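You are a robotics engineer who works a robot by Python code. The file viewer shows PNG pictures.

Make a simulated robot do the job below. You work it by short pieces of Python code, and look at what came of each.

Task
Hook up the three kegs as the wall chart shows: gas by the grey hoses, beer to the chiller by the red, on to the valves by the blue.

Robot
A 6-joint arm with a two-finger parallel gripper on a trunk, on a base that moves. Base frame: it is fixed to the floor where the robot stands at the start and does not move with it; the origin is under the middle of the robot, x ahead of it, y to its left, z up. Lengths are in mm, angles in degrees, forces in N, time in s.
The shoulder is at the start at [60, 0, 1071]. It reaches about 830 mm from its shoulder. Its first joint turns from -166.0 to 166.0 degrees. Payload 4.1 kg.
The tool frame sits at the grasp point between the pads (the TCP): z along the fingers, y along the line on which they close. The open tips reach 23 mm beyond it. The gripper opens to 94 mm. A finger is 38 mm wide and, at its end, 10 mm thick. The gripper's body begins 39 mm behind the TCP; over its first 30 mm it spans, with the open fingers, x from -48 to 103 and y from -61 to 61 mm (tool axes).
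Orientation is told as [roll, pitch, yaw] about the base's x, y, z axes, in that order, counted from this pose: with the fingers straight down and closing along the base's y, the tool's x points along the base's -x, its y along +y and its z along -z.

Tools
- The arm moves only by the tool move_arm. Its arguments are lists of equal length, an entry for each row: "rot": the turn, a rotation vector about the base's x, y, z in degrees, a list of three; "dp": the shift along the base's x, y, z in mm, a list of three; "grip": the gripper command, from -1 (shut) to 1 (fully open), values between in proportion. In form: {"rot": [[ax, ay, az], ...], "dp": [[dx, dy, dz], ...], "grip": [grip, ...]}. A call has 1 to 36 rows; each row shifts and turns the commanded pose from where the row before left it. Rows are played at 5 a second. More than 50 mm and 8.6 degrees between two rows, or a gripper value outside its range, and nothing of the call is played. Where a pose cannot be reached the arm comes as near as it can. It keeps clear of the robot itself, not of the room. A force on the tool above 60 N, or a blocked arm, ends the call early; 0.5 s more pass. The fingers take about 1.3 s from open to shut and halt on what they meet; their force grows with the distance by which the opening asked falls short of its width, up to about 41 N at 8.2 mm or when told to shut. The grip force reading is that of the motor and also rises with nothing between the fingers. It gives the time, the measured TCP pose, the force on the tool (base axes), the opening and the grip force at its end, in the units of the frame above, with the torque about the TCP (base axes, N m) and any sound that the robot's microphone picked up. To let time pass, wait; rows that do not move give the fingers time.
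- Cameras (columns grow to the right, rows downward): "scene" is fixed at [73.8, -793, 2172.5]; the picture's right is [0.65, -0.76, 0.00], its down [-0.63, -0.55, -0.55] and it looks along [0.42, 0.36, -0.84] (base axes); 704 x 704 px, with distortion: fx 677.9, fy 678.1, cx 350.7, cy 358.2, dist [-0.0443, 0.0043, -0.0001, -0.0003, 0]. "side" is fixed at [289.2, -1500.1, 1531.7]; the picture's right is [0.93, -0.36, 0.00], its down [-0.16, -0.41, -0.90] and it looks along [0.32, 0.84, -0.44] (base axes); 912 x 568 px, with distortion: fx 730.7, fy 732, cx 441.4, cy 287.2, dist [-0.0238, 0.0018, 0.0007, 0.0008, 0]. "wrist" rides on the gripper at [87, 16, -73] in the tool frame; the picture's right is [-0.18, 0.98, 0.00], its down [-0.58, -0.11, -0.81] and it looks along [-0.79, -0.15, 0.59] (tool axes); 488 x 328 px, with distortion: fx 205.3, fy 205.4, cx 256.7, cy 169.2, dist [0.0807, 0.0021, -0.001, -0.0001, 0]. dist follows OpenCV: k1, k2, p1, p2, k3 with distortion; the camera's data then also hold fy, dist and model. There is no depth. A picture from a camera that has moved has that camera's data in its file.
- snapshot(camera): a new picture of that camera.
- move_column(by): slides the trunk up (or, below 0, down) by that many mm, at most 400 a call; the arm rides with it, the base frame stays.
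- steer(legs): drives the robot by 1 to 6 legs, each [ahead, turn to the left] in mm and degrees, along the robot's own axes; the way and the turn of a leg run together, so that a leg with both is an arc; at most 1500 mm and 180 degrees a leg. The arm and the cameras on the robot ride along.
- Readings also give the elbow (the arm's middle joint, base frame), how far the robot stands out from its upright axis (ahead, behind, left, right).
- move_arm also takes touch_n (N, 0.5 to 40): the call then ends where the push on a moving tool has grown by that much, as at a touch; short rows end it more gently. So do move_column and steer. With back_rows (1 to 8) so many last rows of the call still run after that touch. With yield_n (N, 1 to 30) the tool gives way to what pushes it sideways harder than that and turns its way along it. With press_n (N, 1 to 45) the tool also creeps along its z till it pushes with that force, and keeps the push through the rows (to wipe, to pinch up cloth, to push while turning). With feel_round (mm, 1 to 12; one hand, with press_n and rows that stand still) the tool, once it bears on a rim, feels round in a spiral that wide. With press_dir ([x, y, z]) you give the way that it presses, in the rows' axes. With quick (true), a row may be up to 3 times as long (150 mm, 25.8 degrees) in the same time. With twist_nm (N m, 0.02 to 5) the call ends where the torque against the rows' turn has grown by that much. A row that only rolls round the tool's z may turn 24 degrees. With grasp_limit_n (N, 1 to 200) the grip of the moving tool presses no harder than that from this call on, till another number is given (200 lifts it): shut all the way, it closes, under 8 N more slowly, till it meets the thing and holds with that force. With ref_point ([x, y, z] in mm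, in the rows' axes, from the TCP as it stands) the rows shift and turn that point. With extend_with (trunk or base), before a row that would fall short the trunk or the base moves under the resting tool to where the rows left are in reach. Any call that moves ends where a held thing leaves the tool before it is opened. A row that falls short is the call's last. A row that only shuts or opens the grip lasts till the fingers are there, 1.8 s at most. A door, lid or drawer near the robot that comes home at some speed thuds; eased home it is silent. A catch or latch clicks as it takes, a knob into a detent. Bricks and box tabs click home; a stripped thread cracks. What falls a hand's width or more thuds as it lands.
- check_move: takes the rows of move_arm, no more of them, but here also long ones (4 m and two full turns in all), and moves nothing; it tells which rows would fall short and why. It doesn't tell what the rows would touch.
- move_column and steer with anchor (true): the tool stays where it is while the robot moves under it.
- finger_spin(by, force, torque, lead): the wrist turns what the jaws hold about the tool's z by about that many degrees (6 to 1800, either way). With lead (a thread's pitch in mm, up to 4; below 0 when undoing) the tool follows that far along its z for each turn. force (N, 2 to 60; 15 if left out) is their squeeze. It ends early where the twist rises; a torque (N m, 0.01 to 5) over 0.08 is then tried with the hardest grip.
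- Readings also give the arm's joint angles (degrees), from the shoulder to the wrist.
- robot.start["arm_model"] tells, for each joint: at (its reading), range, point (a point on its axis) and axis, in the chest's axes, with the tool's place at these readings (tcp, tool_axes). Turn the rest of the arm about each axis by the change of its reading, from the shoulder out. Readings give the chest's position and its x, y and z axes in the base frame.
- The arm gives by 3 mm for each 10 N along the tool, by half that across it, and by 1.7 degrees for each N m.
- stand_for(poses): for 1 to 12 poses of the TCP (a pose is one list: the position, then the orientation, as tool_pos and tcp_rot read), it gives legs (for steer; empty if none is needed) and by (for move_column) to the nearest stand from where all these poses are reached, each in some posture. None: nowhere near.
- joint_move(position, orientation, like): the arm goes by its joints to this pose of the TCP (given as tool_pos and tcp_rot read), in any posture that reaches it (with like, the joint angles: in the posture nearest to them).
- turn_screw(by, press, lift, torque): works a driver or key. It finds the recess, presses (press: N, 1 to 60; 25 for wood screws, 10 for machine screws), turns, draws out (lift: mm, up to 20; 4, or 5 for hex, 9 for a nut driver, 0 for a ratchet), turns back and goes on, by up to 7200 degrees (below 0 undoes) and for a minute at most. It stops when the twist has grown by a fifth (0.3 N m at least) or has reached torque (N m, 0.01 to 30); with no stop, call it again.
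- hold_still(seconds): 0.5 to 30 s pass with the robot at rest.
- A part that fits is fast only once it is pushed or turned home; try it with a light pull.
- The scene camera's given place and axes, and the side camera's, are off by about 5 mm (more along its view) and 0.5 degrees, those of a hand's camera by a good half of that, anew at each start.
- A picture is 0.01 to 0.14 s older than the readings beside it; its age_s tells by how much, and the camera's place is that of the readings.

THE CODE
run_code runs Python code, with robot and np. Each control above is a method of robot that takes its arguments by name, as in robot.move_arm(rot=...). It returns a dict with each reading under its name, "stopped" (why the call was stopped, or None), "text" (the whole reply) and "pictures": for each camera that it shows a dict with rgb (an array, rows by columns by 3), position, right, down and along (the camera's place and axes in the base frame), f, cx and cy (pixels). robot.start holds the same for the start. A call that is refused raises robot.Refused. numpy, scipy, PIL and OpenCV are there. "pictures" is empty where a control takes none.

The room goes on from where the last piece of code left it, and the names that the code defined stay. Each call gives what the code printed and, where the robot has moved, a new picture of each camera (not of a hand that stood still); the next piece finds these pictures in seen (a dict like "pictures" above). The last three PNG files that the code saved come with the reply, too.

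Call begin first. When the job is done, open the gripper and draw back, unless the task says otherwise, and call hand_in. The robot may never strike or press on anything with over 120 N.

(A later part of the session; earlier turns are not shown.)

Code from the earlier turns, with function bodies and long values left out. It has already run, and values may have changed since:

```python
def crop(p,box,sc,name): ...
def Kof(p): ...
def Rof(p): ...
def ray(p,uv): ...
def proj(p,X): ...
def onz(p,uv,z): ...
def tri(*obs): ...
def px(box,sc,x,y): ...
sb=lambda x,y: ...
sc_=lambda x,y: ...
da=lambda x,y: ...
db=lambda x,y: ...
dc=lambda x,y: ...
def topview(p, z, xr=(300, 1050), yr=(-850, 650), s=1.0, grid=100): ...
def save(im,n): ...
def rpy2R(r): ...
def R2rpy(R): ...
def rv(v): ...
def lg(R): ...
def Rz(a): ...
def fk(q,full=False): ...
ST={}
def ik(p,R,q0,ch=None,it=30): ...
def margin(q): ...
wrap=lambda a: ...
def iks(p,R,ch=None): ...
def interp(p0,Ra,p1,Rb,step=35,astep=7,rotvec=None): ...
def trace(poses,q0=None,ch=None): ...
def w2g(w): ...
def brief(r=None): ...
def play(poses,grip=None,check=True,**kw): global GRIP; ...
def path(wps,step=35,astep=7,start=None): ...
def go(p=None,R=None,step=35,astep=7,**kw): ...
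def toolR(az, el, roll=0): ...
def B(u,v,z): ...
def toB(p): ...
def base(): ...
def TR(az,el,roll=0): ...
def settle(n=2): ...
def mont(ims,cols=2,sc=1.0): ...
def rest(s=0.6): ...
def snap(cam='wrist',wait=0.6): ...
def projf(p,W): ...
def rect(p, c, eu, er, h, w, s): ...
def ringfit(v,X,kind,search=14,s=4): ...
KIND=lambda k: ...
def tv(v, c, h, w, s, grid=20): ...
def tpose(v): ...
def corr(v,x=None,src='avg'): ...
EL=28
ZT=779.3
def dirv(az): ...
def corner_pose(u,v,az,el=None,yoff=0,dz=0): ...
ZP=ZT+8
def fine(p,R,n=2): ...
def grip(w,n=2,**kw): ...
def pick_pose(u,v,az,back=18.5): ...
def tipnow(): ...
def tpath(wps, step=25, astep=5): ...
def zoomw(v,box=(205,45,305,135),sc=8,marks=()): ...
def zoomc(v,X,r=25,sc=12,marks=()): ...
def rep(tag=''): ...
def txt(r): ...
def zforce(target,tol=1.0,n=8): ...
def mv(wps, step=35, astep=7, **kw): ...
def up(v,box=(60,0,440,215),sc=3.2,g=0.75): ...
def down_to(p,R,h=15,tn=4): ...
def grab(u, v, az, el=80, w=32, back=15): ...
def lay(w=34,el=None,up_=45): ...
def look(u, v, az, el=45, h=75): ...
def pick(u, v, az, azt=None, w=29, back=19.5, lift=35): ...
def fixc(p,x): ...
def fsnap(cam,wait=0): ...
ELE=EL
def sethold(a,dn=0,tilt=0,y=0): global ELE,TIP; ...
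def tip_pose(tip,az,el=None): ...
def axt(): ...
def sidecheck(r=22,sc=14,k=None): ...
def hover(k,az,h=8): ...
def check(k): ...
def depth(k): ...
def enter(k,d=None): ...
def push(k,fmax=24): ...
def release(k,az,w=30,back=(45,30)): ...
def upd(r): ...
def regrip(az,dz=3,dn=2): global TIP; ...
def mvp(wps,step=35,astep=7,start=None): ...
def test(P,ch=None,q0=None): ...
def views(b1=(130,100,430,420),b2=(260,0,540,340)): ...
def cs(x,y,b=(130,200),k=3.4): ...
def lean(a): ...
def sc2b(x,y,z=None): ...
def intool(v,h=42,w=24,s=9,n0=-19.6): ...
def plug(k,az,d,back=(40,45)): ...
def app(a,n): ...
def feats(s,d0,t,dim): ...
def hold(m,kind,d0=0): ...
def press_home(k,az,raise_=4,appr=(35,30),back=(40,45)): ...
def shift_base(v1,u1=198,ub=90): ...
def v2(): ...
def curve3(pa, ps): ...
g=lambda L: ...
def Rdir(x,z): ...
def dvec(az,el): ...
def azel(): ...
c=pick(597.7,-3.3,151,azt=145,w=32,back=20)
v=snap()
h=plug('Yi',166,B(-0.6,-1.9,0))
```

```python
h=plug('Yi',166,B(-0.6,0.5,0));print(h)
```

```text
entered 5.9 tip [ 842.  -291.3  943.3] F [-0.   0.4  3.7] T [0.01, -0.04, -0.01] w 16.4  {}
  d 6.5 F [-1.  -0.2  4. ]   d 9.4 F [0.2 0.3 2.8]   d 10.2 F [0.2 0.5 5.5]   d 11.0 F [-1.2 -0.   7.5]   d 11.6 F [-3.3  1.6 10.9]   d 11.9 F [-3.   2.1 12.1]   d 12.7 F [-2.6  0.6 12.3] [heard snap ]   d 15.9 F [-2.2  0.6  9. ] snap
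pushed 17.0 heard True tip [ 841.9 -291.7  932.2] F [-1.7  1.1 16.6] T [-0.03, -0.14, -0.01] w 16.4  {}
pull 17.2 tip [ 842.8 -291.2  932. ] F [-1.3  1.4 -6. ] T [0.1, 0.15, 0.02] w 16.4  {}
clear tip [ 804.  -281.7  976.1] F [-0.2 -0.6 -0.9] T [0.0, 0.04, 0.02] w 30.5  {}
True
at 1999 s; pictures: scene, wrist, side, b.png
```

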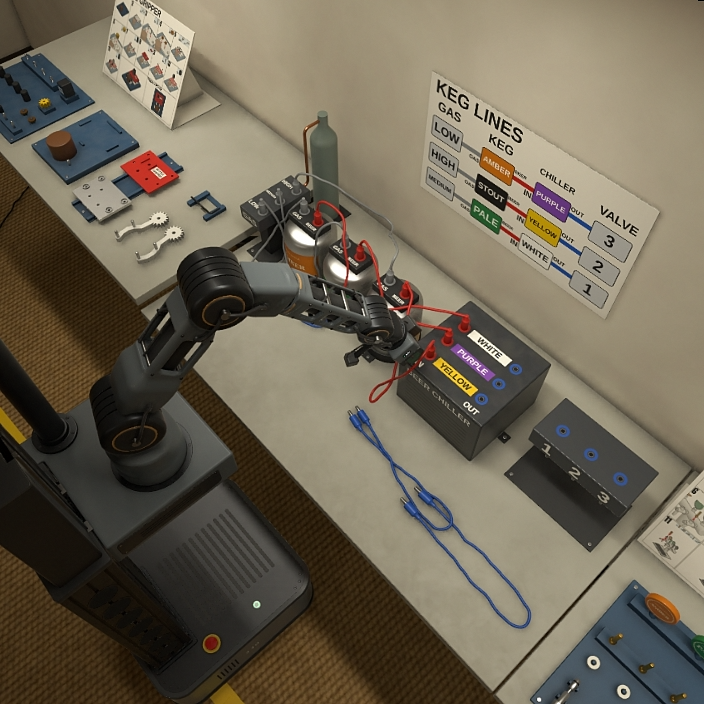

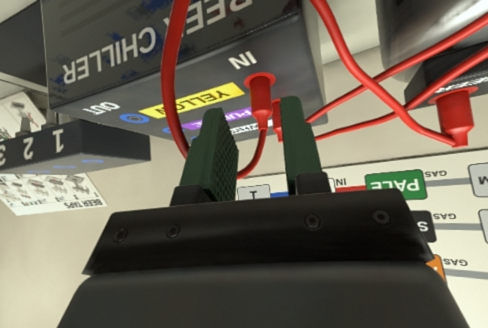

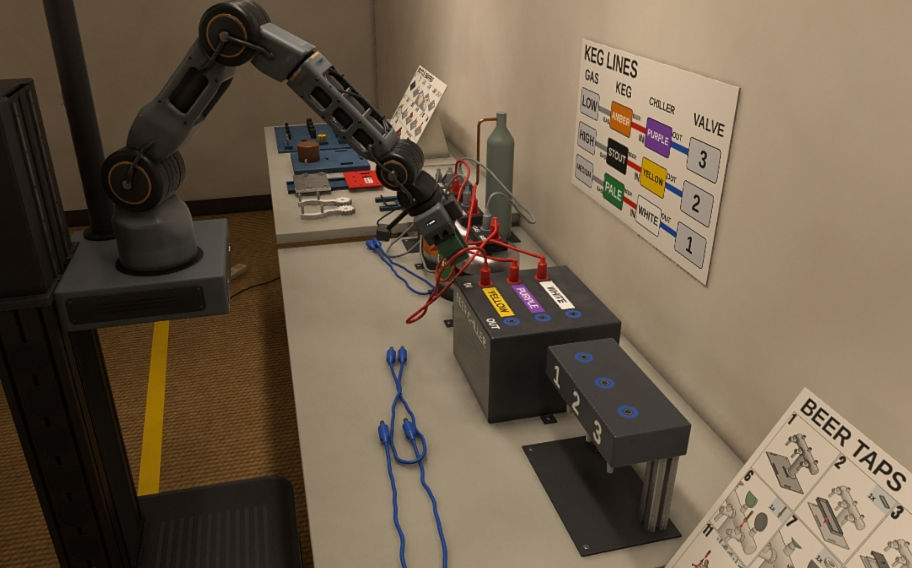

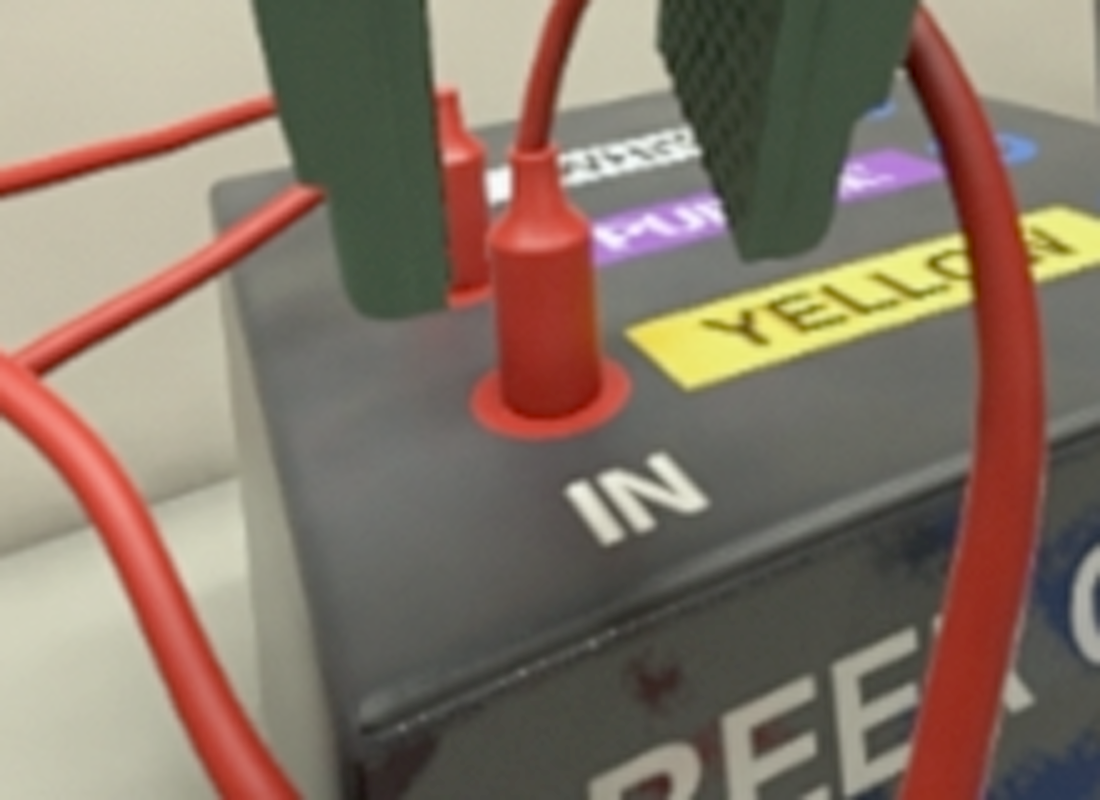

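```python
press_home('Yi',166)
```

```text
held tip [ 844.6 -291.2  931.3] F [-1.5 -3.5 -0.2] T [-0.13, 0.04, -0.06] w 16.5  {}
  d 17.8 F 4.0  d 17.8 F 6.8  d 17.8 F 10.8  d 17.8 F 12.1  d 17.9 F 13.6  d 18.4 F 17.5  d 18.4 F 20.0
moved -0.0
at 2018 s; pictures: scene, wrist, side, a.png, b.png
```

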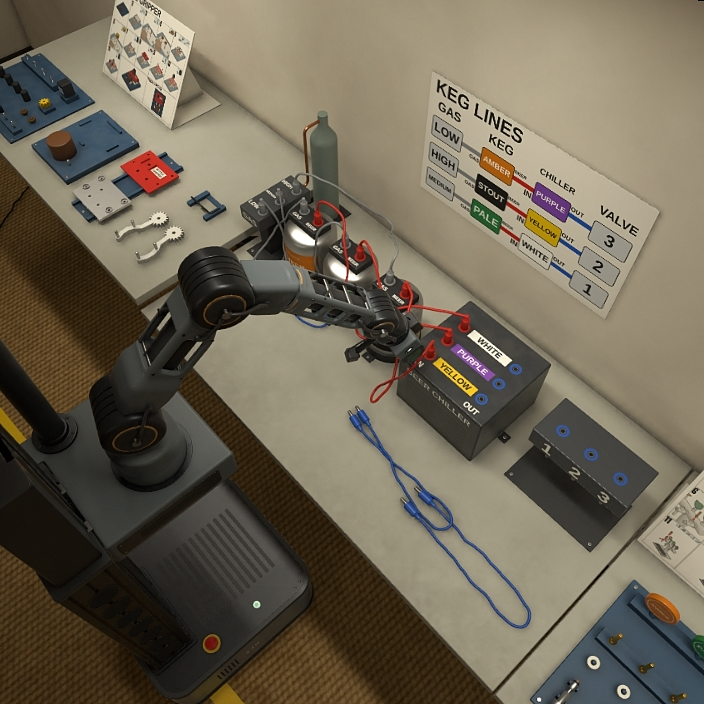

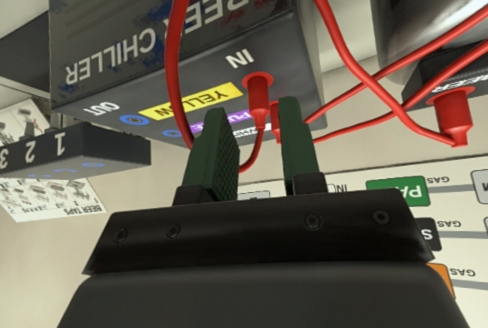

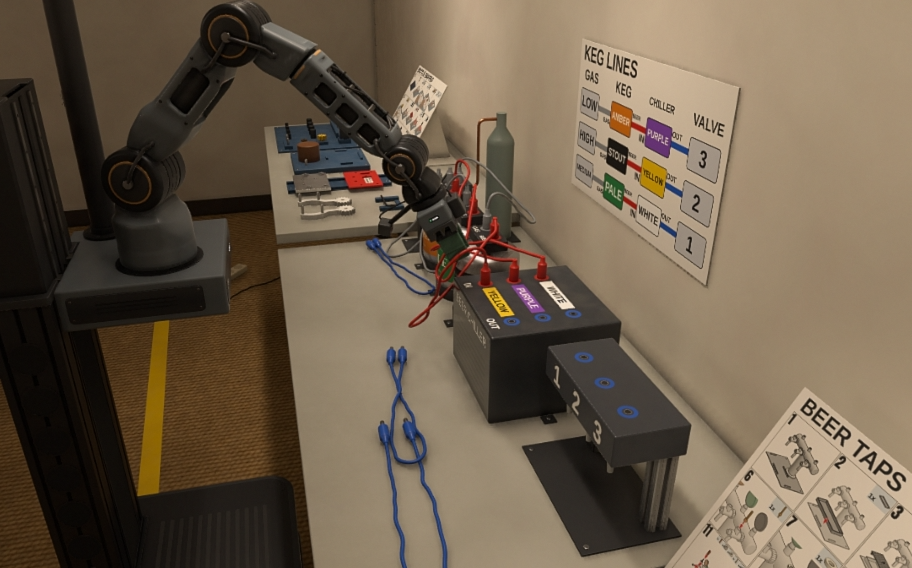

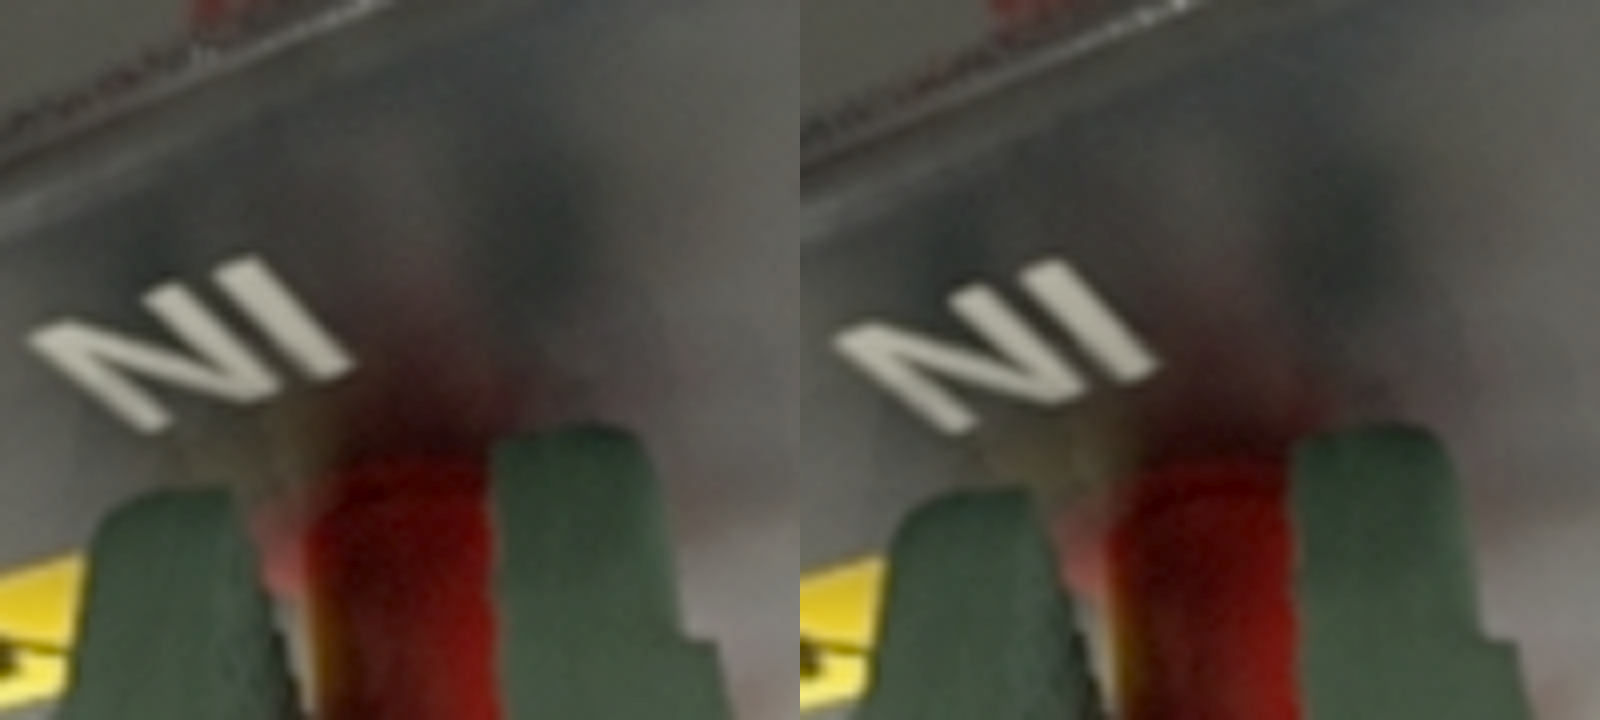

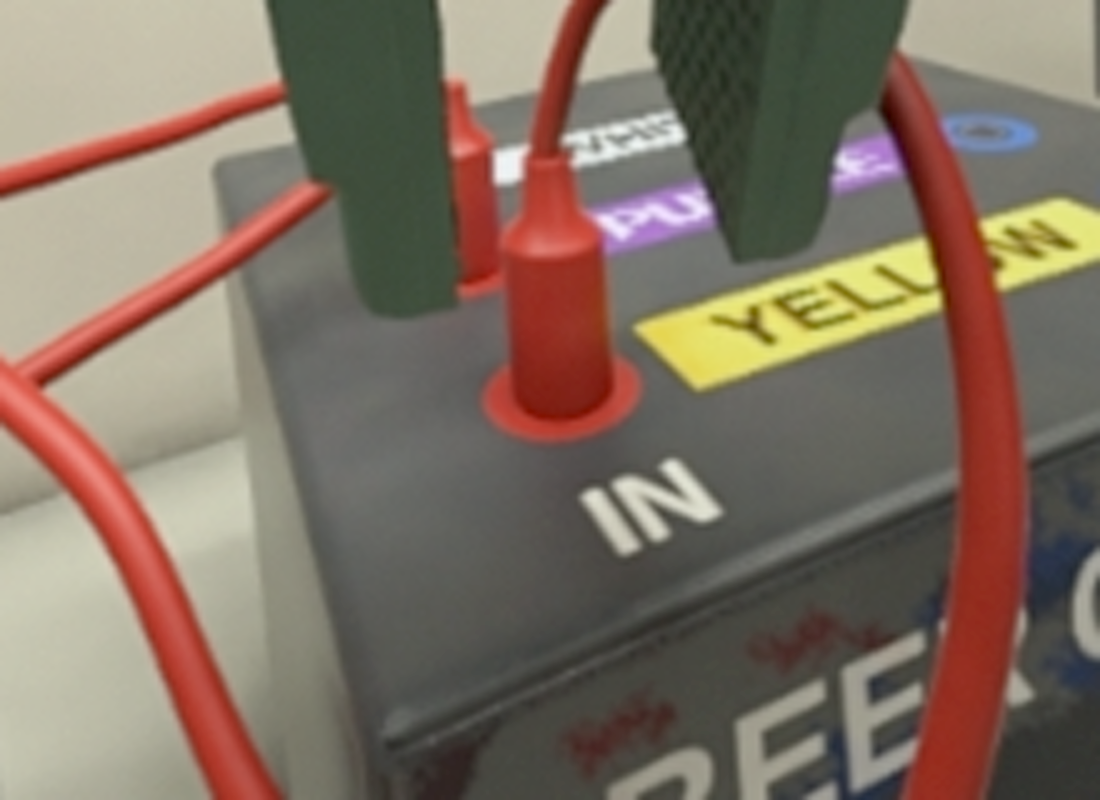

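```python
p=toB(ST['p']);print(p,azel())
mv([(p+[-40,10,60],166,118),(np.array([620,-200,1130]),166,100)],touch_n=6)
brief()
print(EL,ELE)
```

```text
[ 787.8 -275.8 1028.4] (np.float64(165.8945104511166), np.float64(118.20025828328349))
t 2026.9 p [ 589.2 -276.2 1128.9] rpy [0.3, -10.0, -21.1] F [-0.6 -0.1  0.5] w 28.5 0.0 q [ 15.6   1.1 122.7   0.8  46.2  -2.2] stop: None
28 28
at 2027 s; pictures: scene, wrist, side
```

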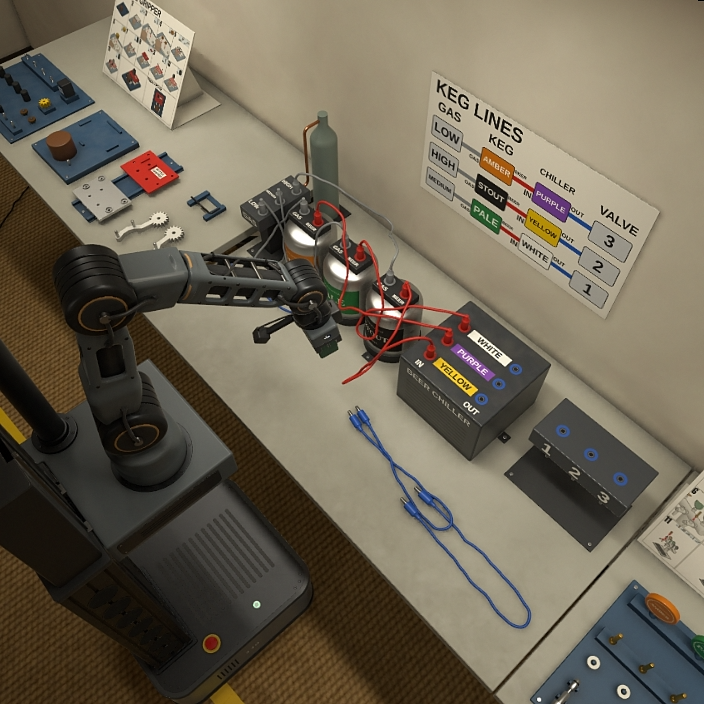

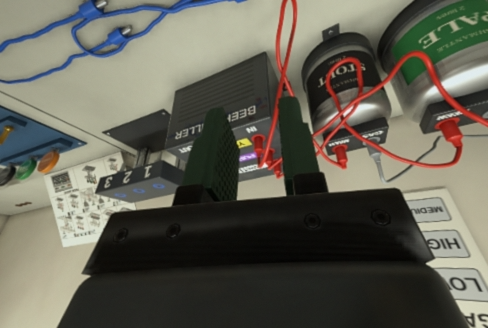

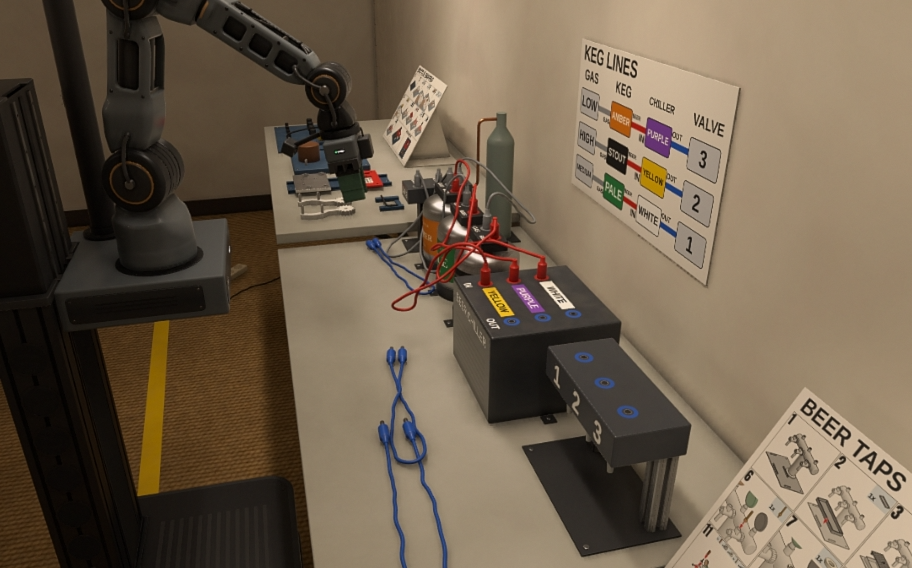

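```python
A=snap('scene',0);S=snap('side',0)
print('R3 apex',toB(tri((A,(343,383)),(S,(393,306)))[0]) if isinstance(tri((A,(343,383)),(S,(393,306))),tuple) else tri((A,(343,383)),(S,(393,306))))
mv([(np.array([580,-50,1100]),150,90),(np.array([600,120,1000]),100,70),(np.array([620,200,960]),70,55)],touch_n=6)
brief();w=corr(snap());save(tv(w,(700,200,ZP),150,220,2.6,50),'a.png');views()
```

```text
R3 apex [ 689.  -179.5  857.7]
t 2045.2 p [640.9 124.1 959.9] rpy [0.2, 34.9, -116.8] F [ 0.4 -0.6  0.3] w 28.5 0.1 q [-32.6  33.4 119.8  95.9  20.6  51.1] stop: None
at 2046 s; pictures: scene, wrist, side, a.png, b.png, c.png
```

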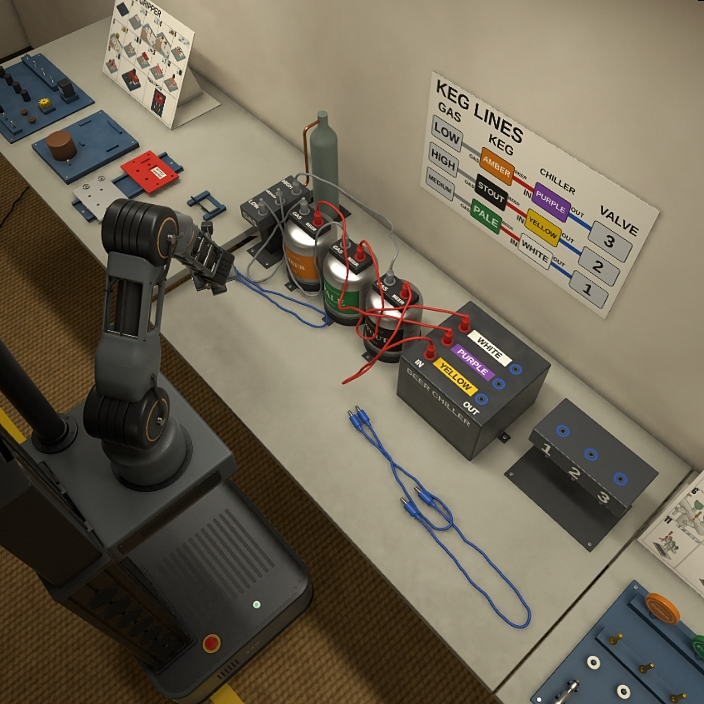

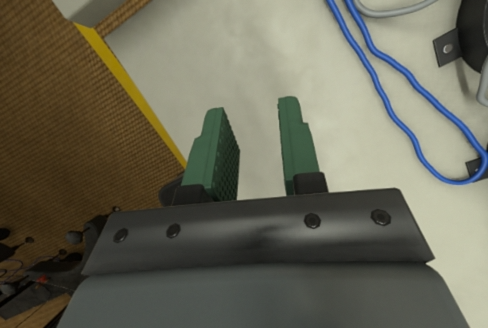

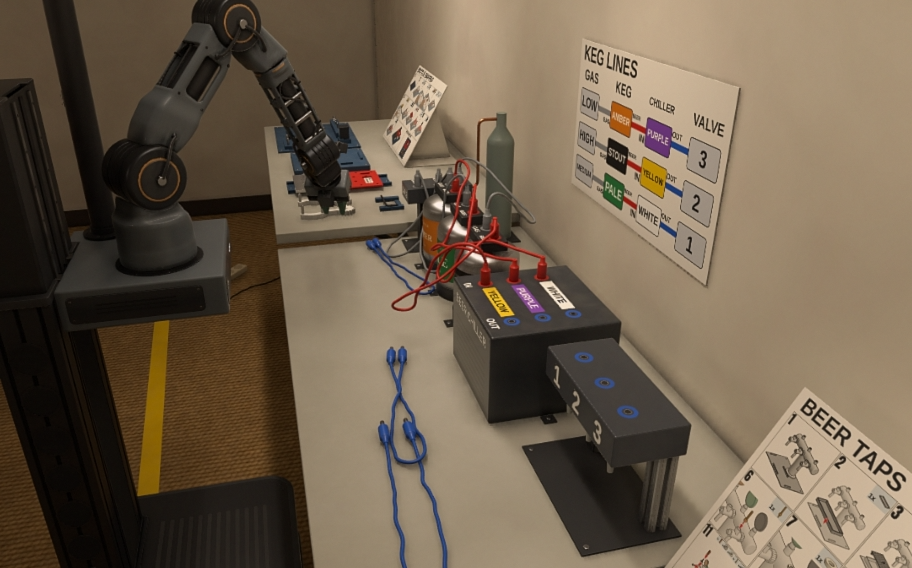

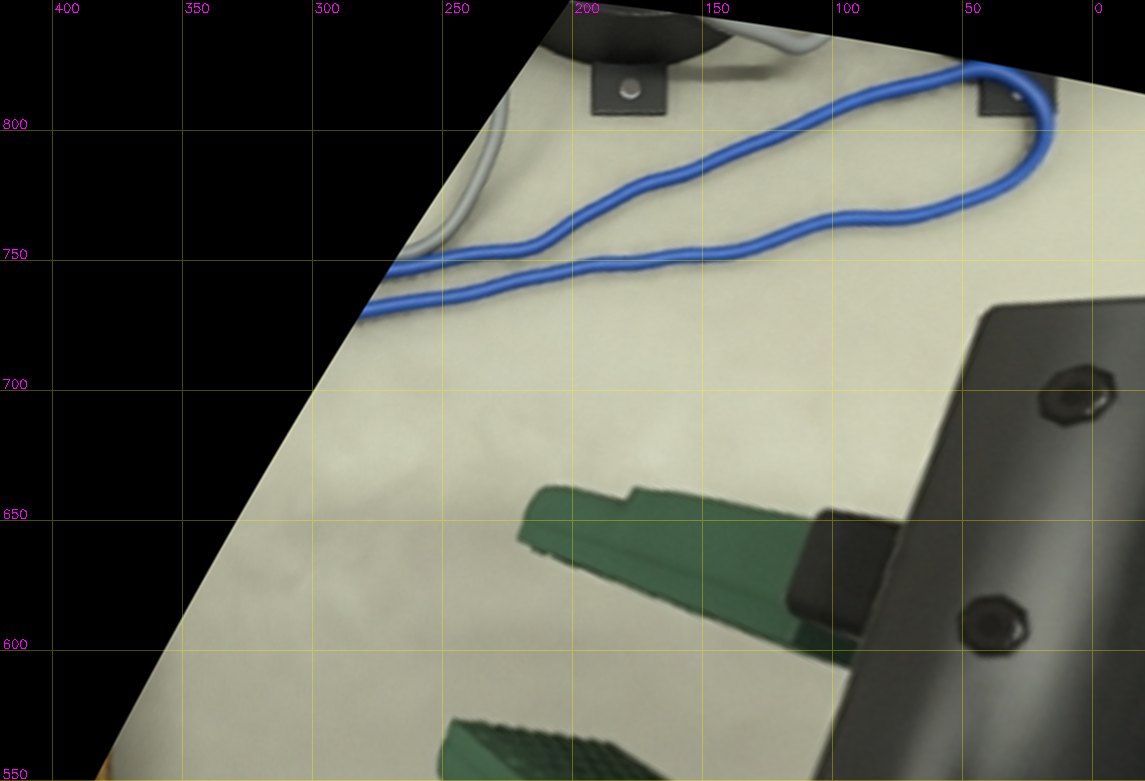

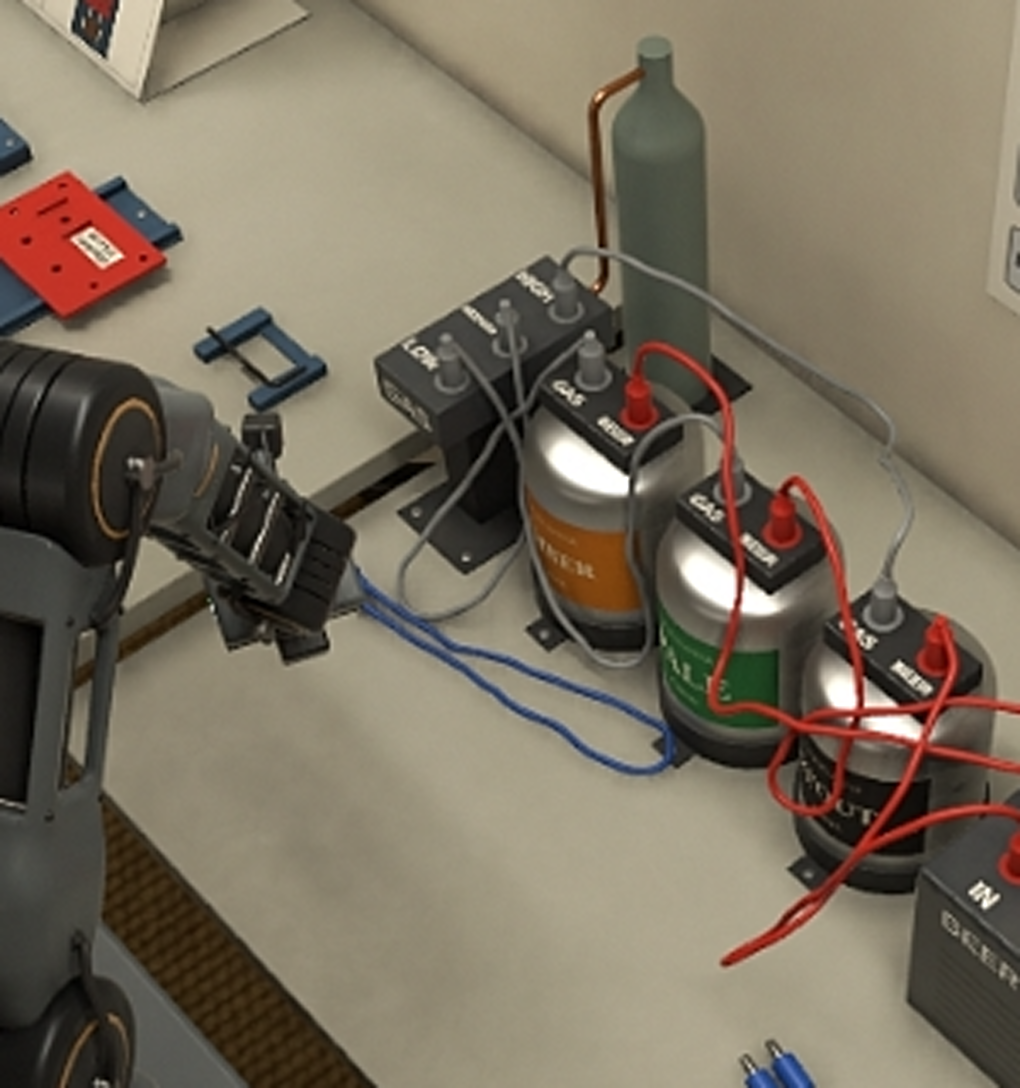

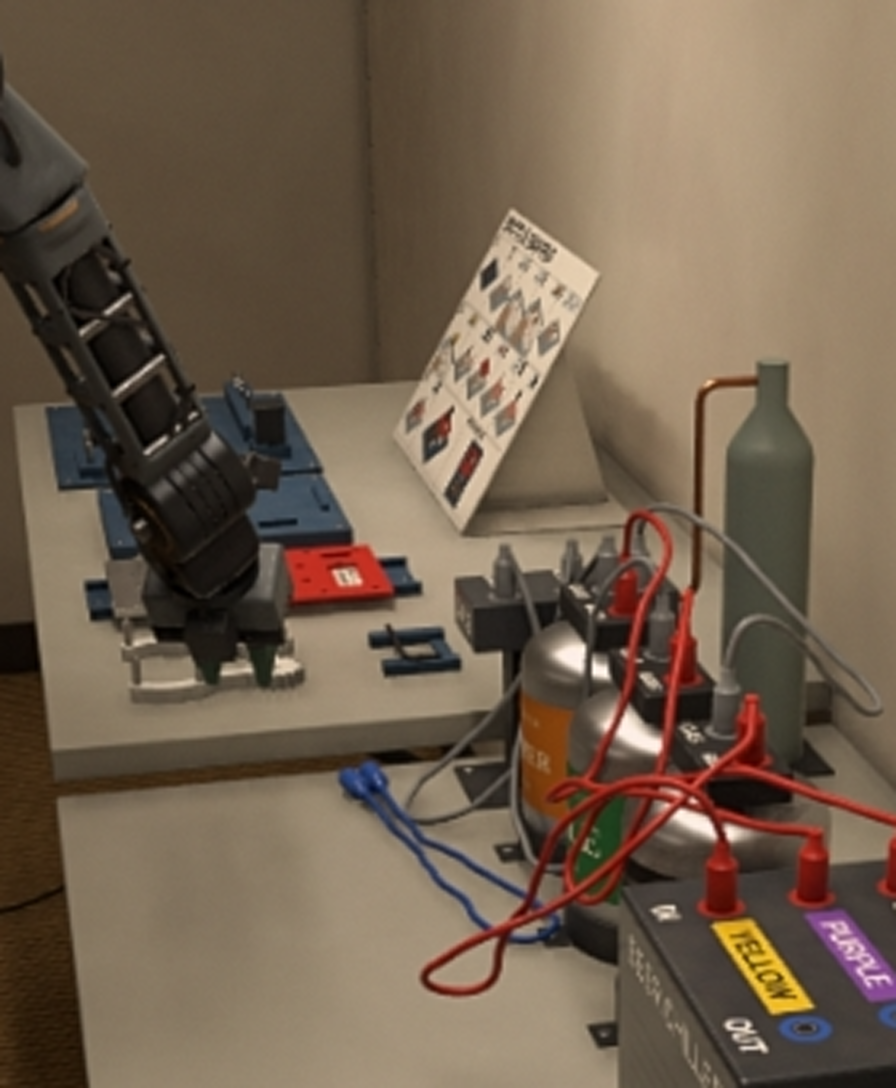

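```python
mv([(np.array([690,130,900]),90,80)],grip=w2g(18),touch_n=6)
w=corr(snap());save(tv(w,(750,130,ZT+2.5),60,80,6,10),'a.png');brief()
```

```text
t 2052.1 p [701.3  42.5 899.1] rpy [0.0, 10.2, -97.5] F [ 0.4 -1.1  0.3] w 17.4 0.1 q [-24.9  47.6  98.2  18.1  31.1  99.9] stop: None
at 2052 s; pictures: scene, wrist, side, a.png
```

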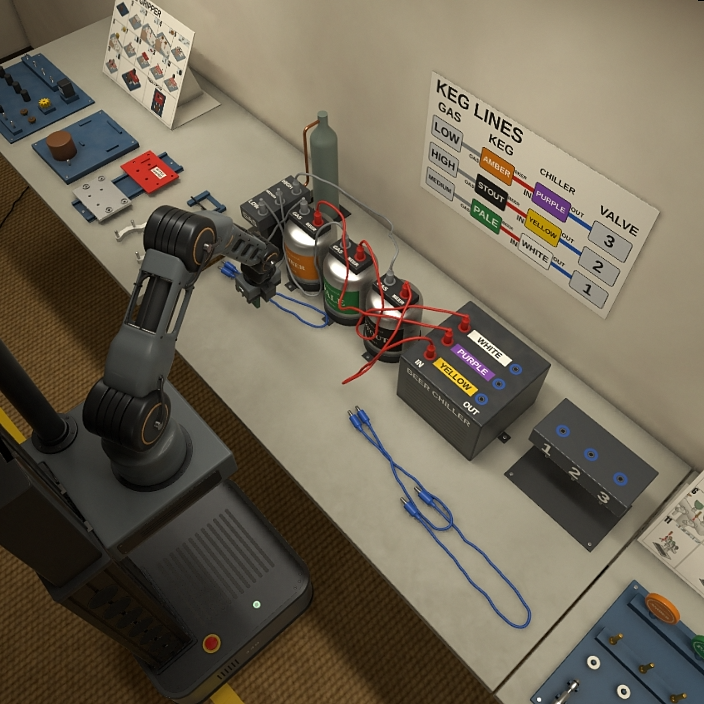

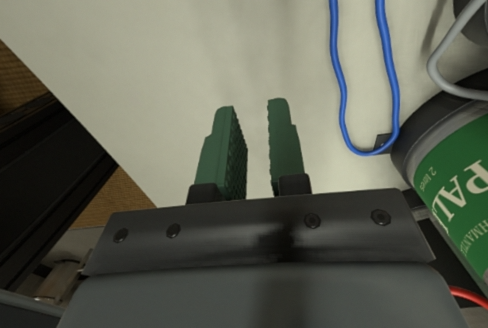

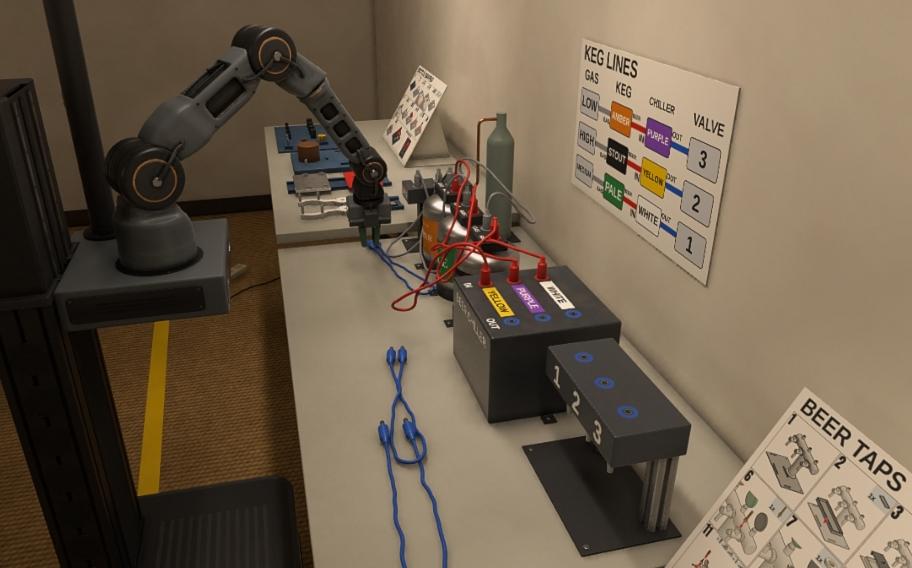

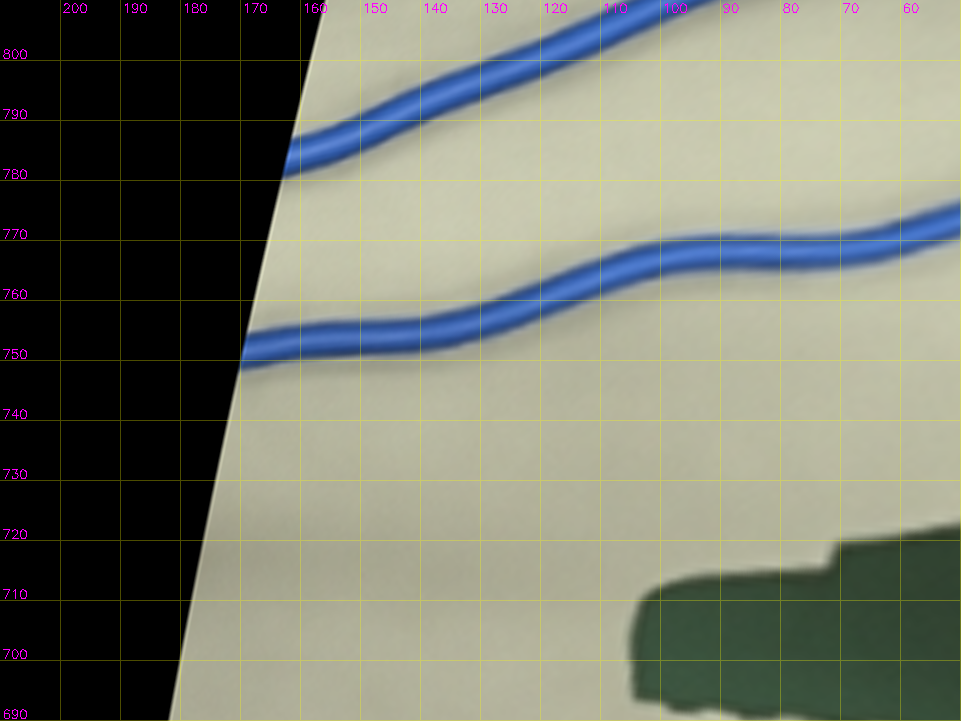

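```python
grab(756,134,99,el=90,w=16,back=19)
p=toB(ST['p']);print(p)
mv([(p+[0,0,8],99,90),(p+[-90,-10,8],105,90),(p+[-150,-40,8],105,90)],step=12,touch_n=5);brief();views()
```

```text
t 2057.9 p [767.4  41.1 805.1] rpy [0.1, -0.2, -87.8] F [-0.2  0.   0.6] w 5.3 40.8 q [-25.5  70.9  69.5  -0.2  39.5 106.3] stop: None
[756.4 135.6 805.1]
t 2064.9 p [614.9  18.3 810.2] rpy [-0.3, 0.2, -82.5] F [ 0.4 -1.1 -1. ] w 5.3 40.4 q [-29.4  54.1 110.2   1.2  15.8 103.6] stop: None
at 2066 s; pictures: scene, wrist, side, b.png, c.png
```

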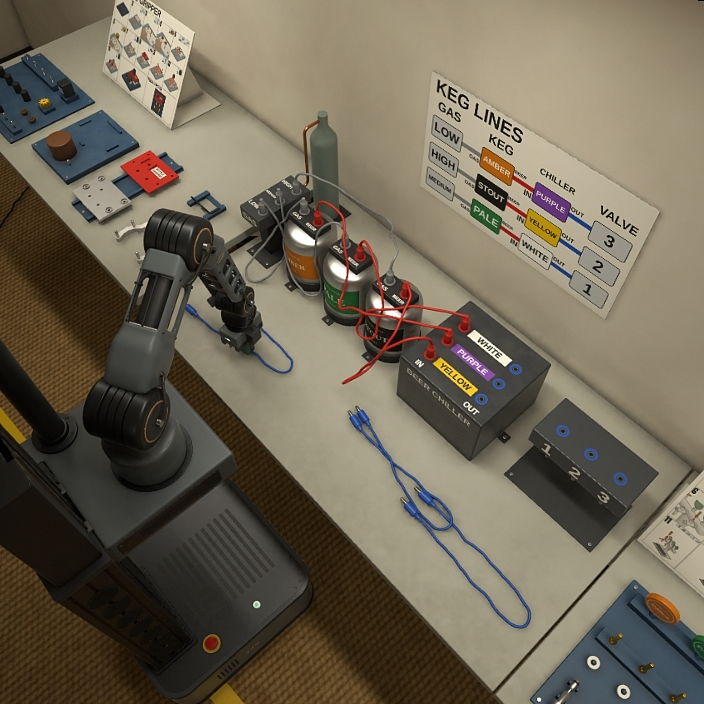

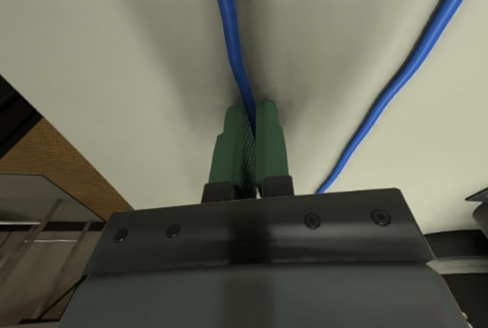

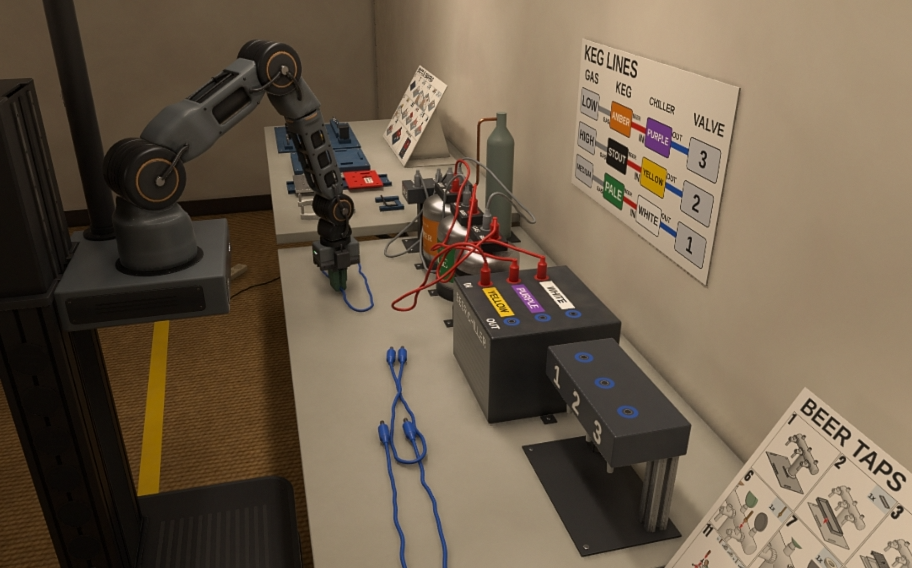

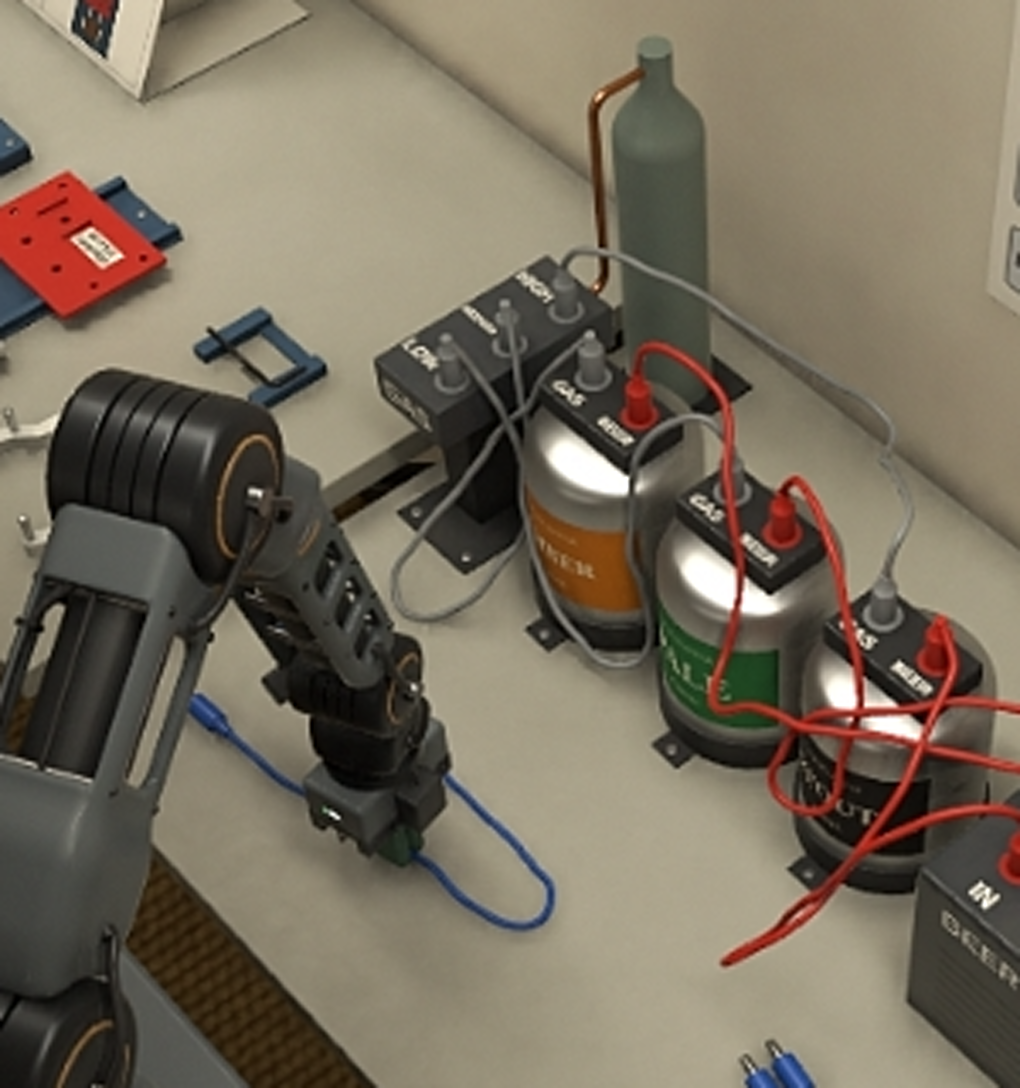

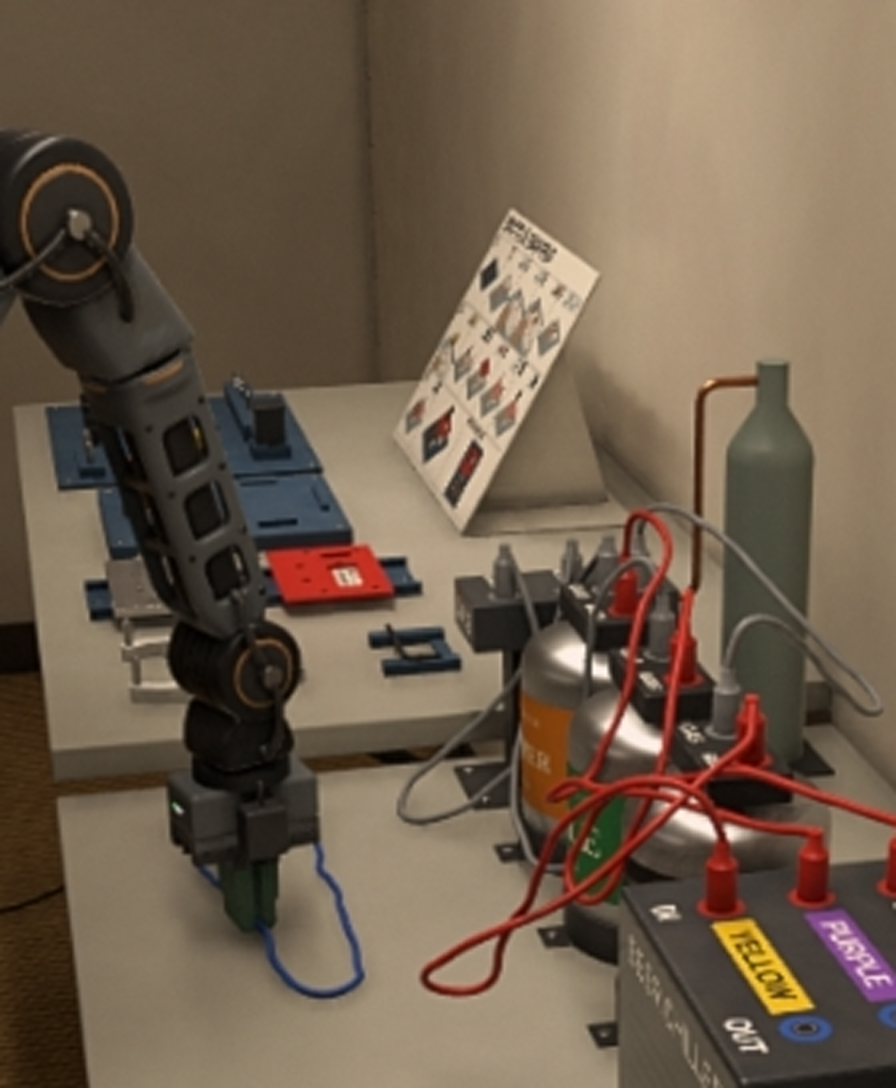

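```python
z=toB(ST['p'])[2]
mv([(np.array([600,20,z]),95,90),(np.array([590,-60,z]),92,90)],step=12,touch_n=5);brief()
lay(20,up_=60)
mv([(np.array([560,-120,1000]),130,90),(np.array([540,-200,1120]),180,90)],touch_n=6);brief()
A=snap('scene',0);save(tv(A,(680,-250,ZT+3),220,650,1.15,50),'a.png')
```

```text
t 2072.5 p [ 579.3 -131.2  812. ] rpy [-0.1, 0.0, -94.7] F [-0.3 -0.2 -0.2] w 5.3 40.9 q [ -7.5  50.4 123.9  -0.1   5.7  95. ] stop: None
t 2088.0 p [ 514.  -265.3 1121.4] rpy [0.3, 0.0, -7.4] F [-1.  -0.3 -0.1] w 20.2 0.1 q [ 19.1  -6.2 131.4   0.4  54.8 -19.2] stop: None
at 2088 s; pictures: scene, wrist, side, a.png
```

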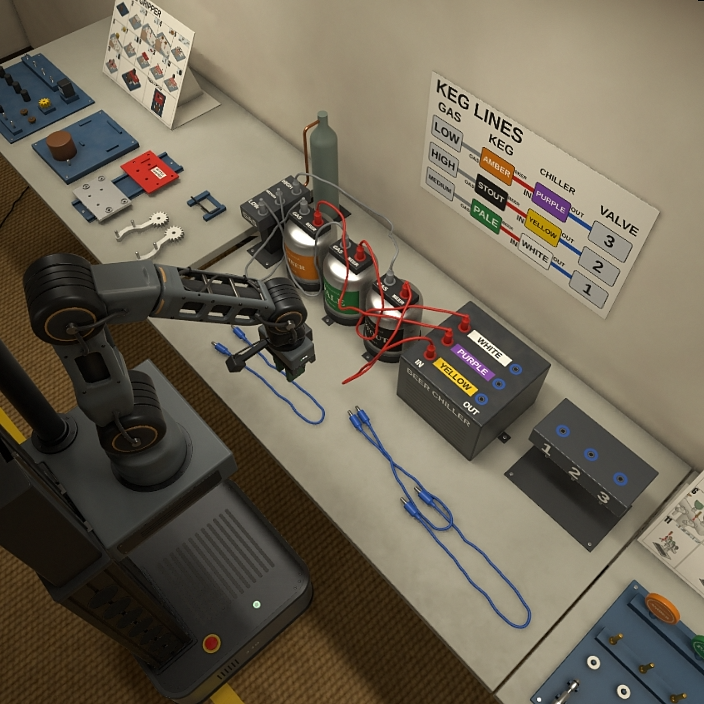

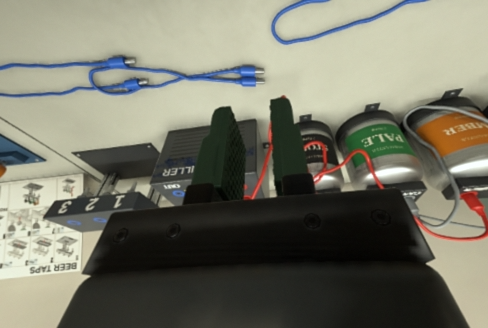

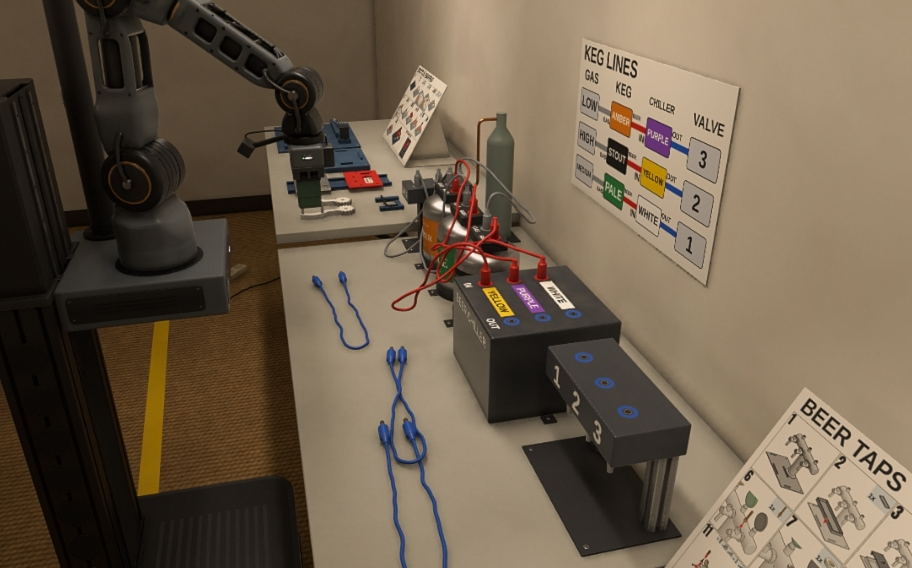

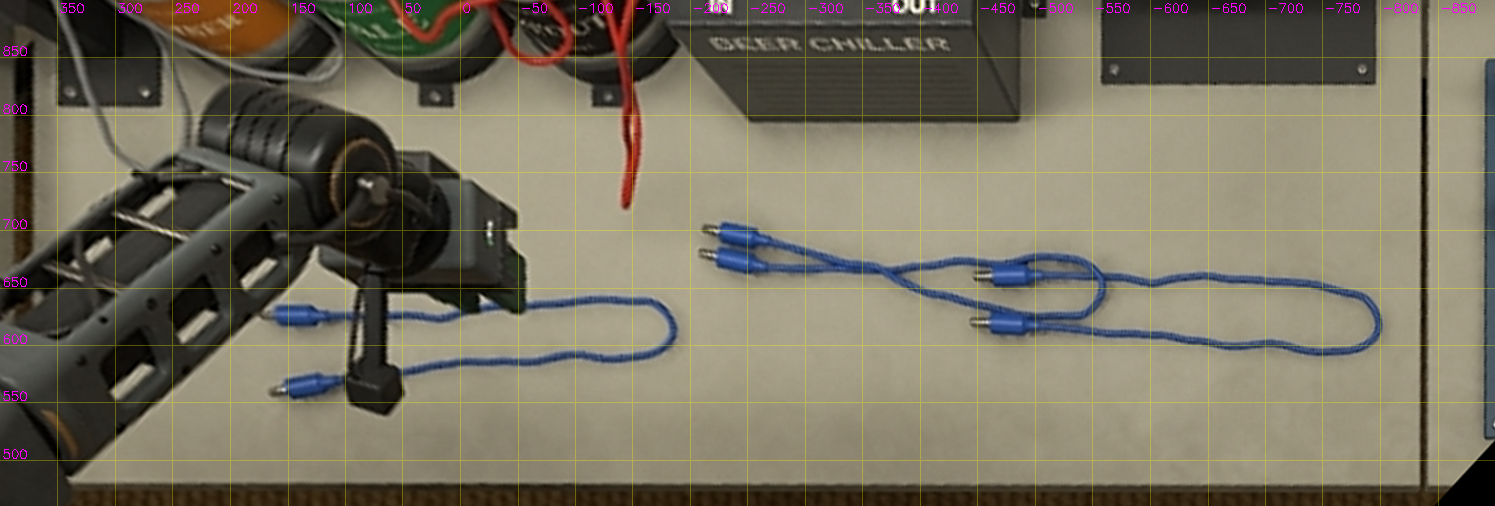

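```python
mv([(np.array([540,-110,1150]),180,90)],touch_n=6);brief()
shift_base(-530);brief();print(base())
```

```text
t 2092.3 p [ 520.4 -173.7 1149.1] rpy [-0.3, 0.3, -6.9] F [-0.3 -0.4 -0.4] w 20.2 0.1 q [  1.3 -12.4 132.   -0.3  60.6  -1.4] stop: None
[ 195.8 -531.2    0.9] None
t 2107.4 p [ 465.3 -595.1 1150.3] rpy [-0.2, 0.1, -5.9] F [-0.2  0.  -0.1] w 20.2 0.1 q [  1.4 -12.3 132.   -0.3  60.6  -1.6] stop: None
[ 195.8 -531.2    0.9]
at 2107 s; pictures: scene, wrist, side
```

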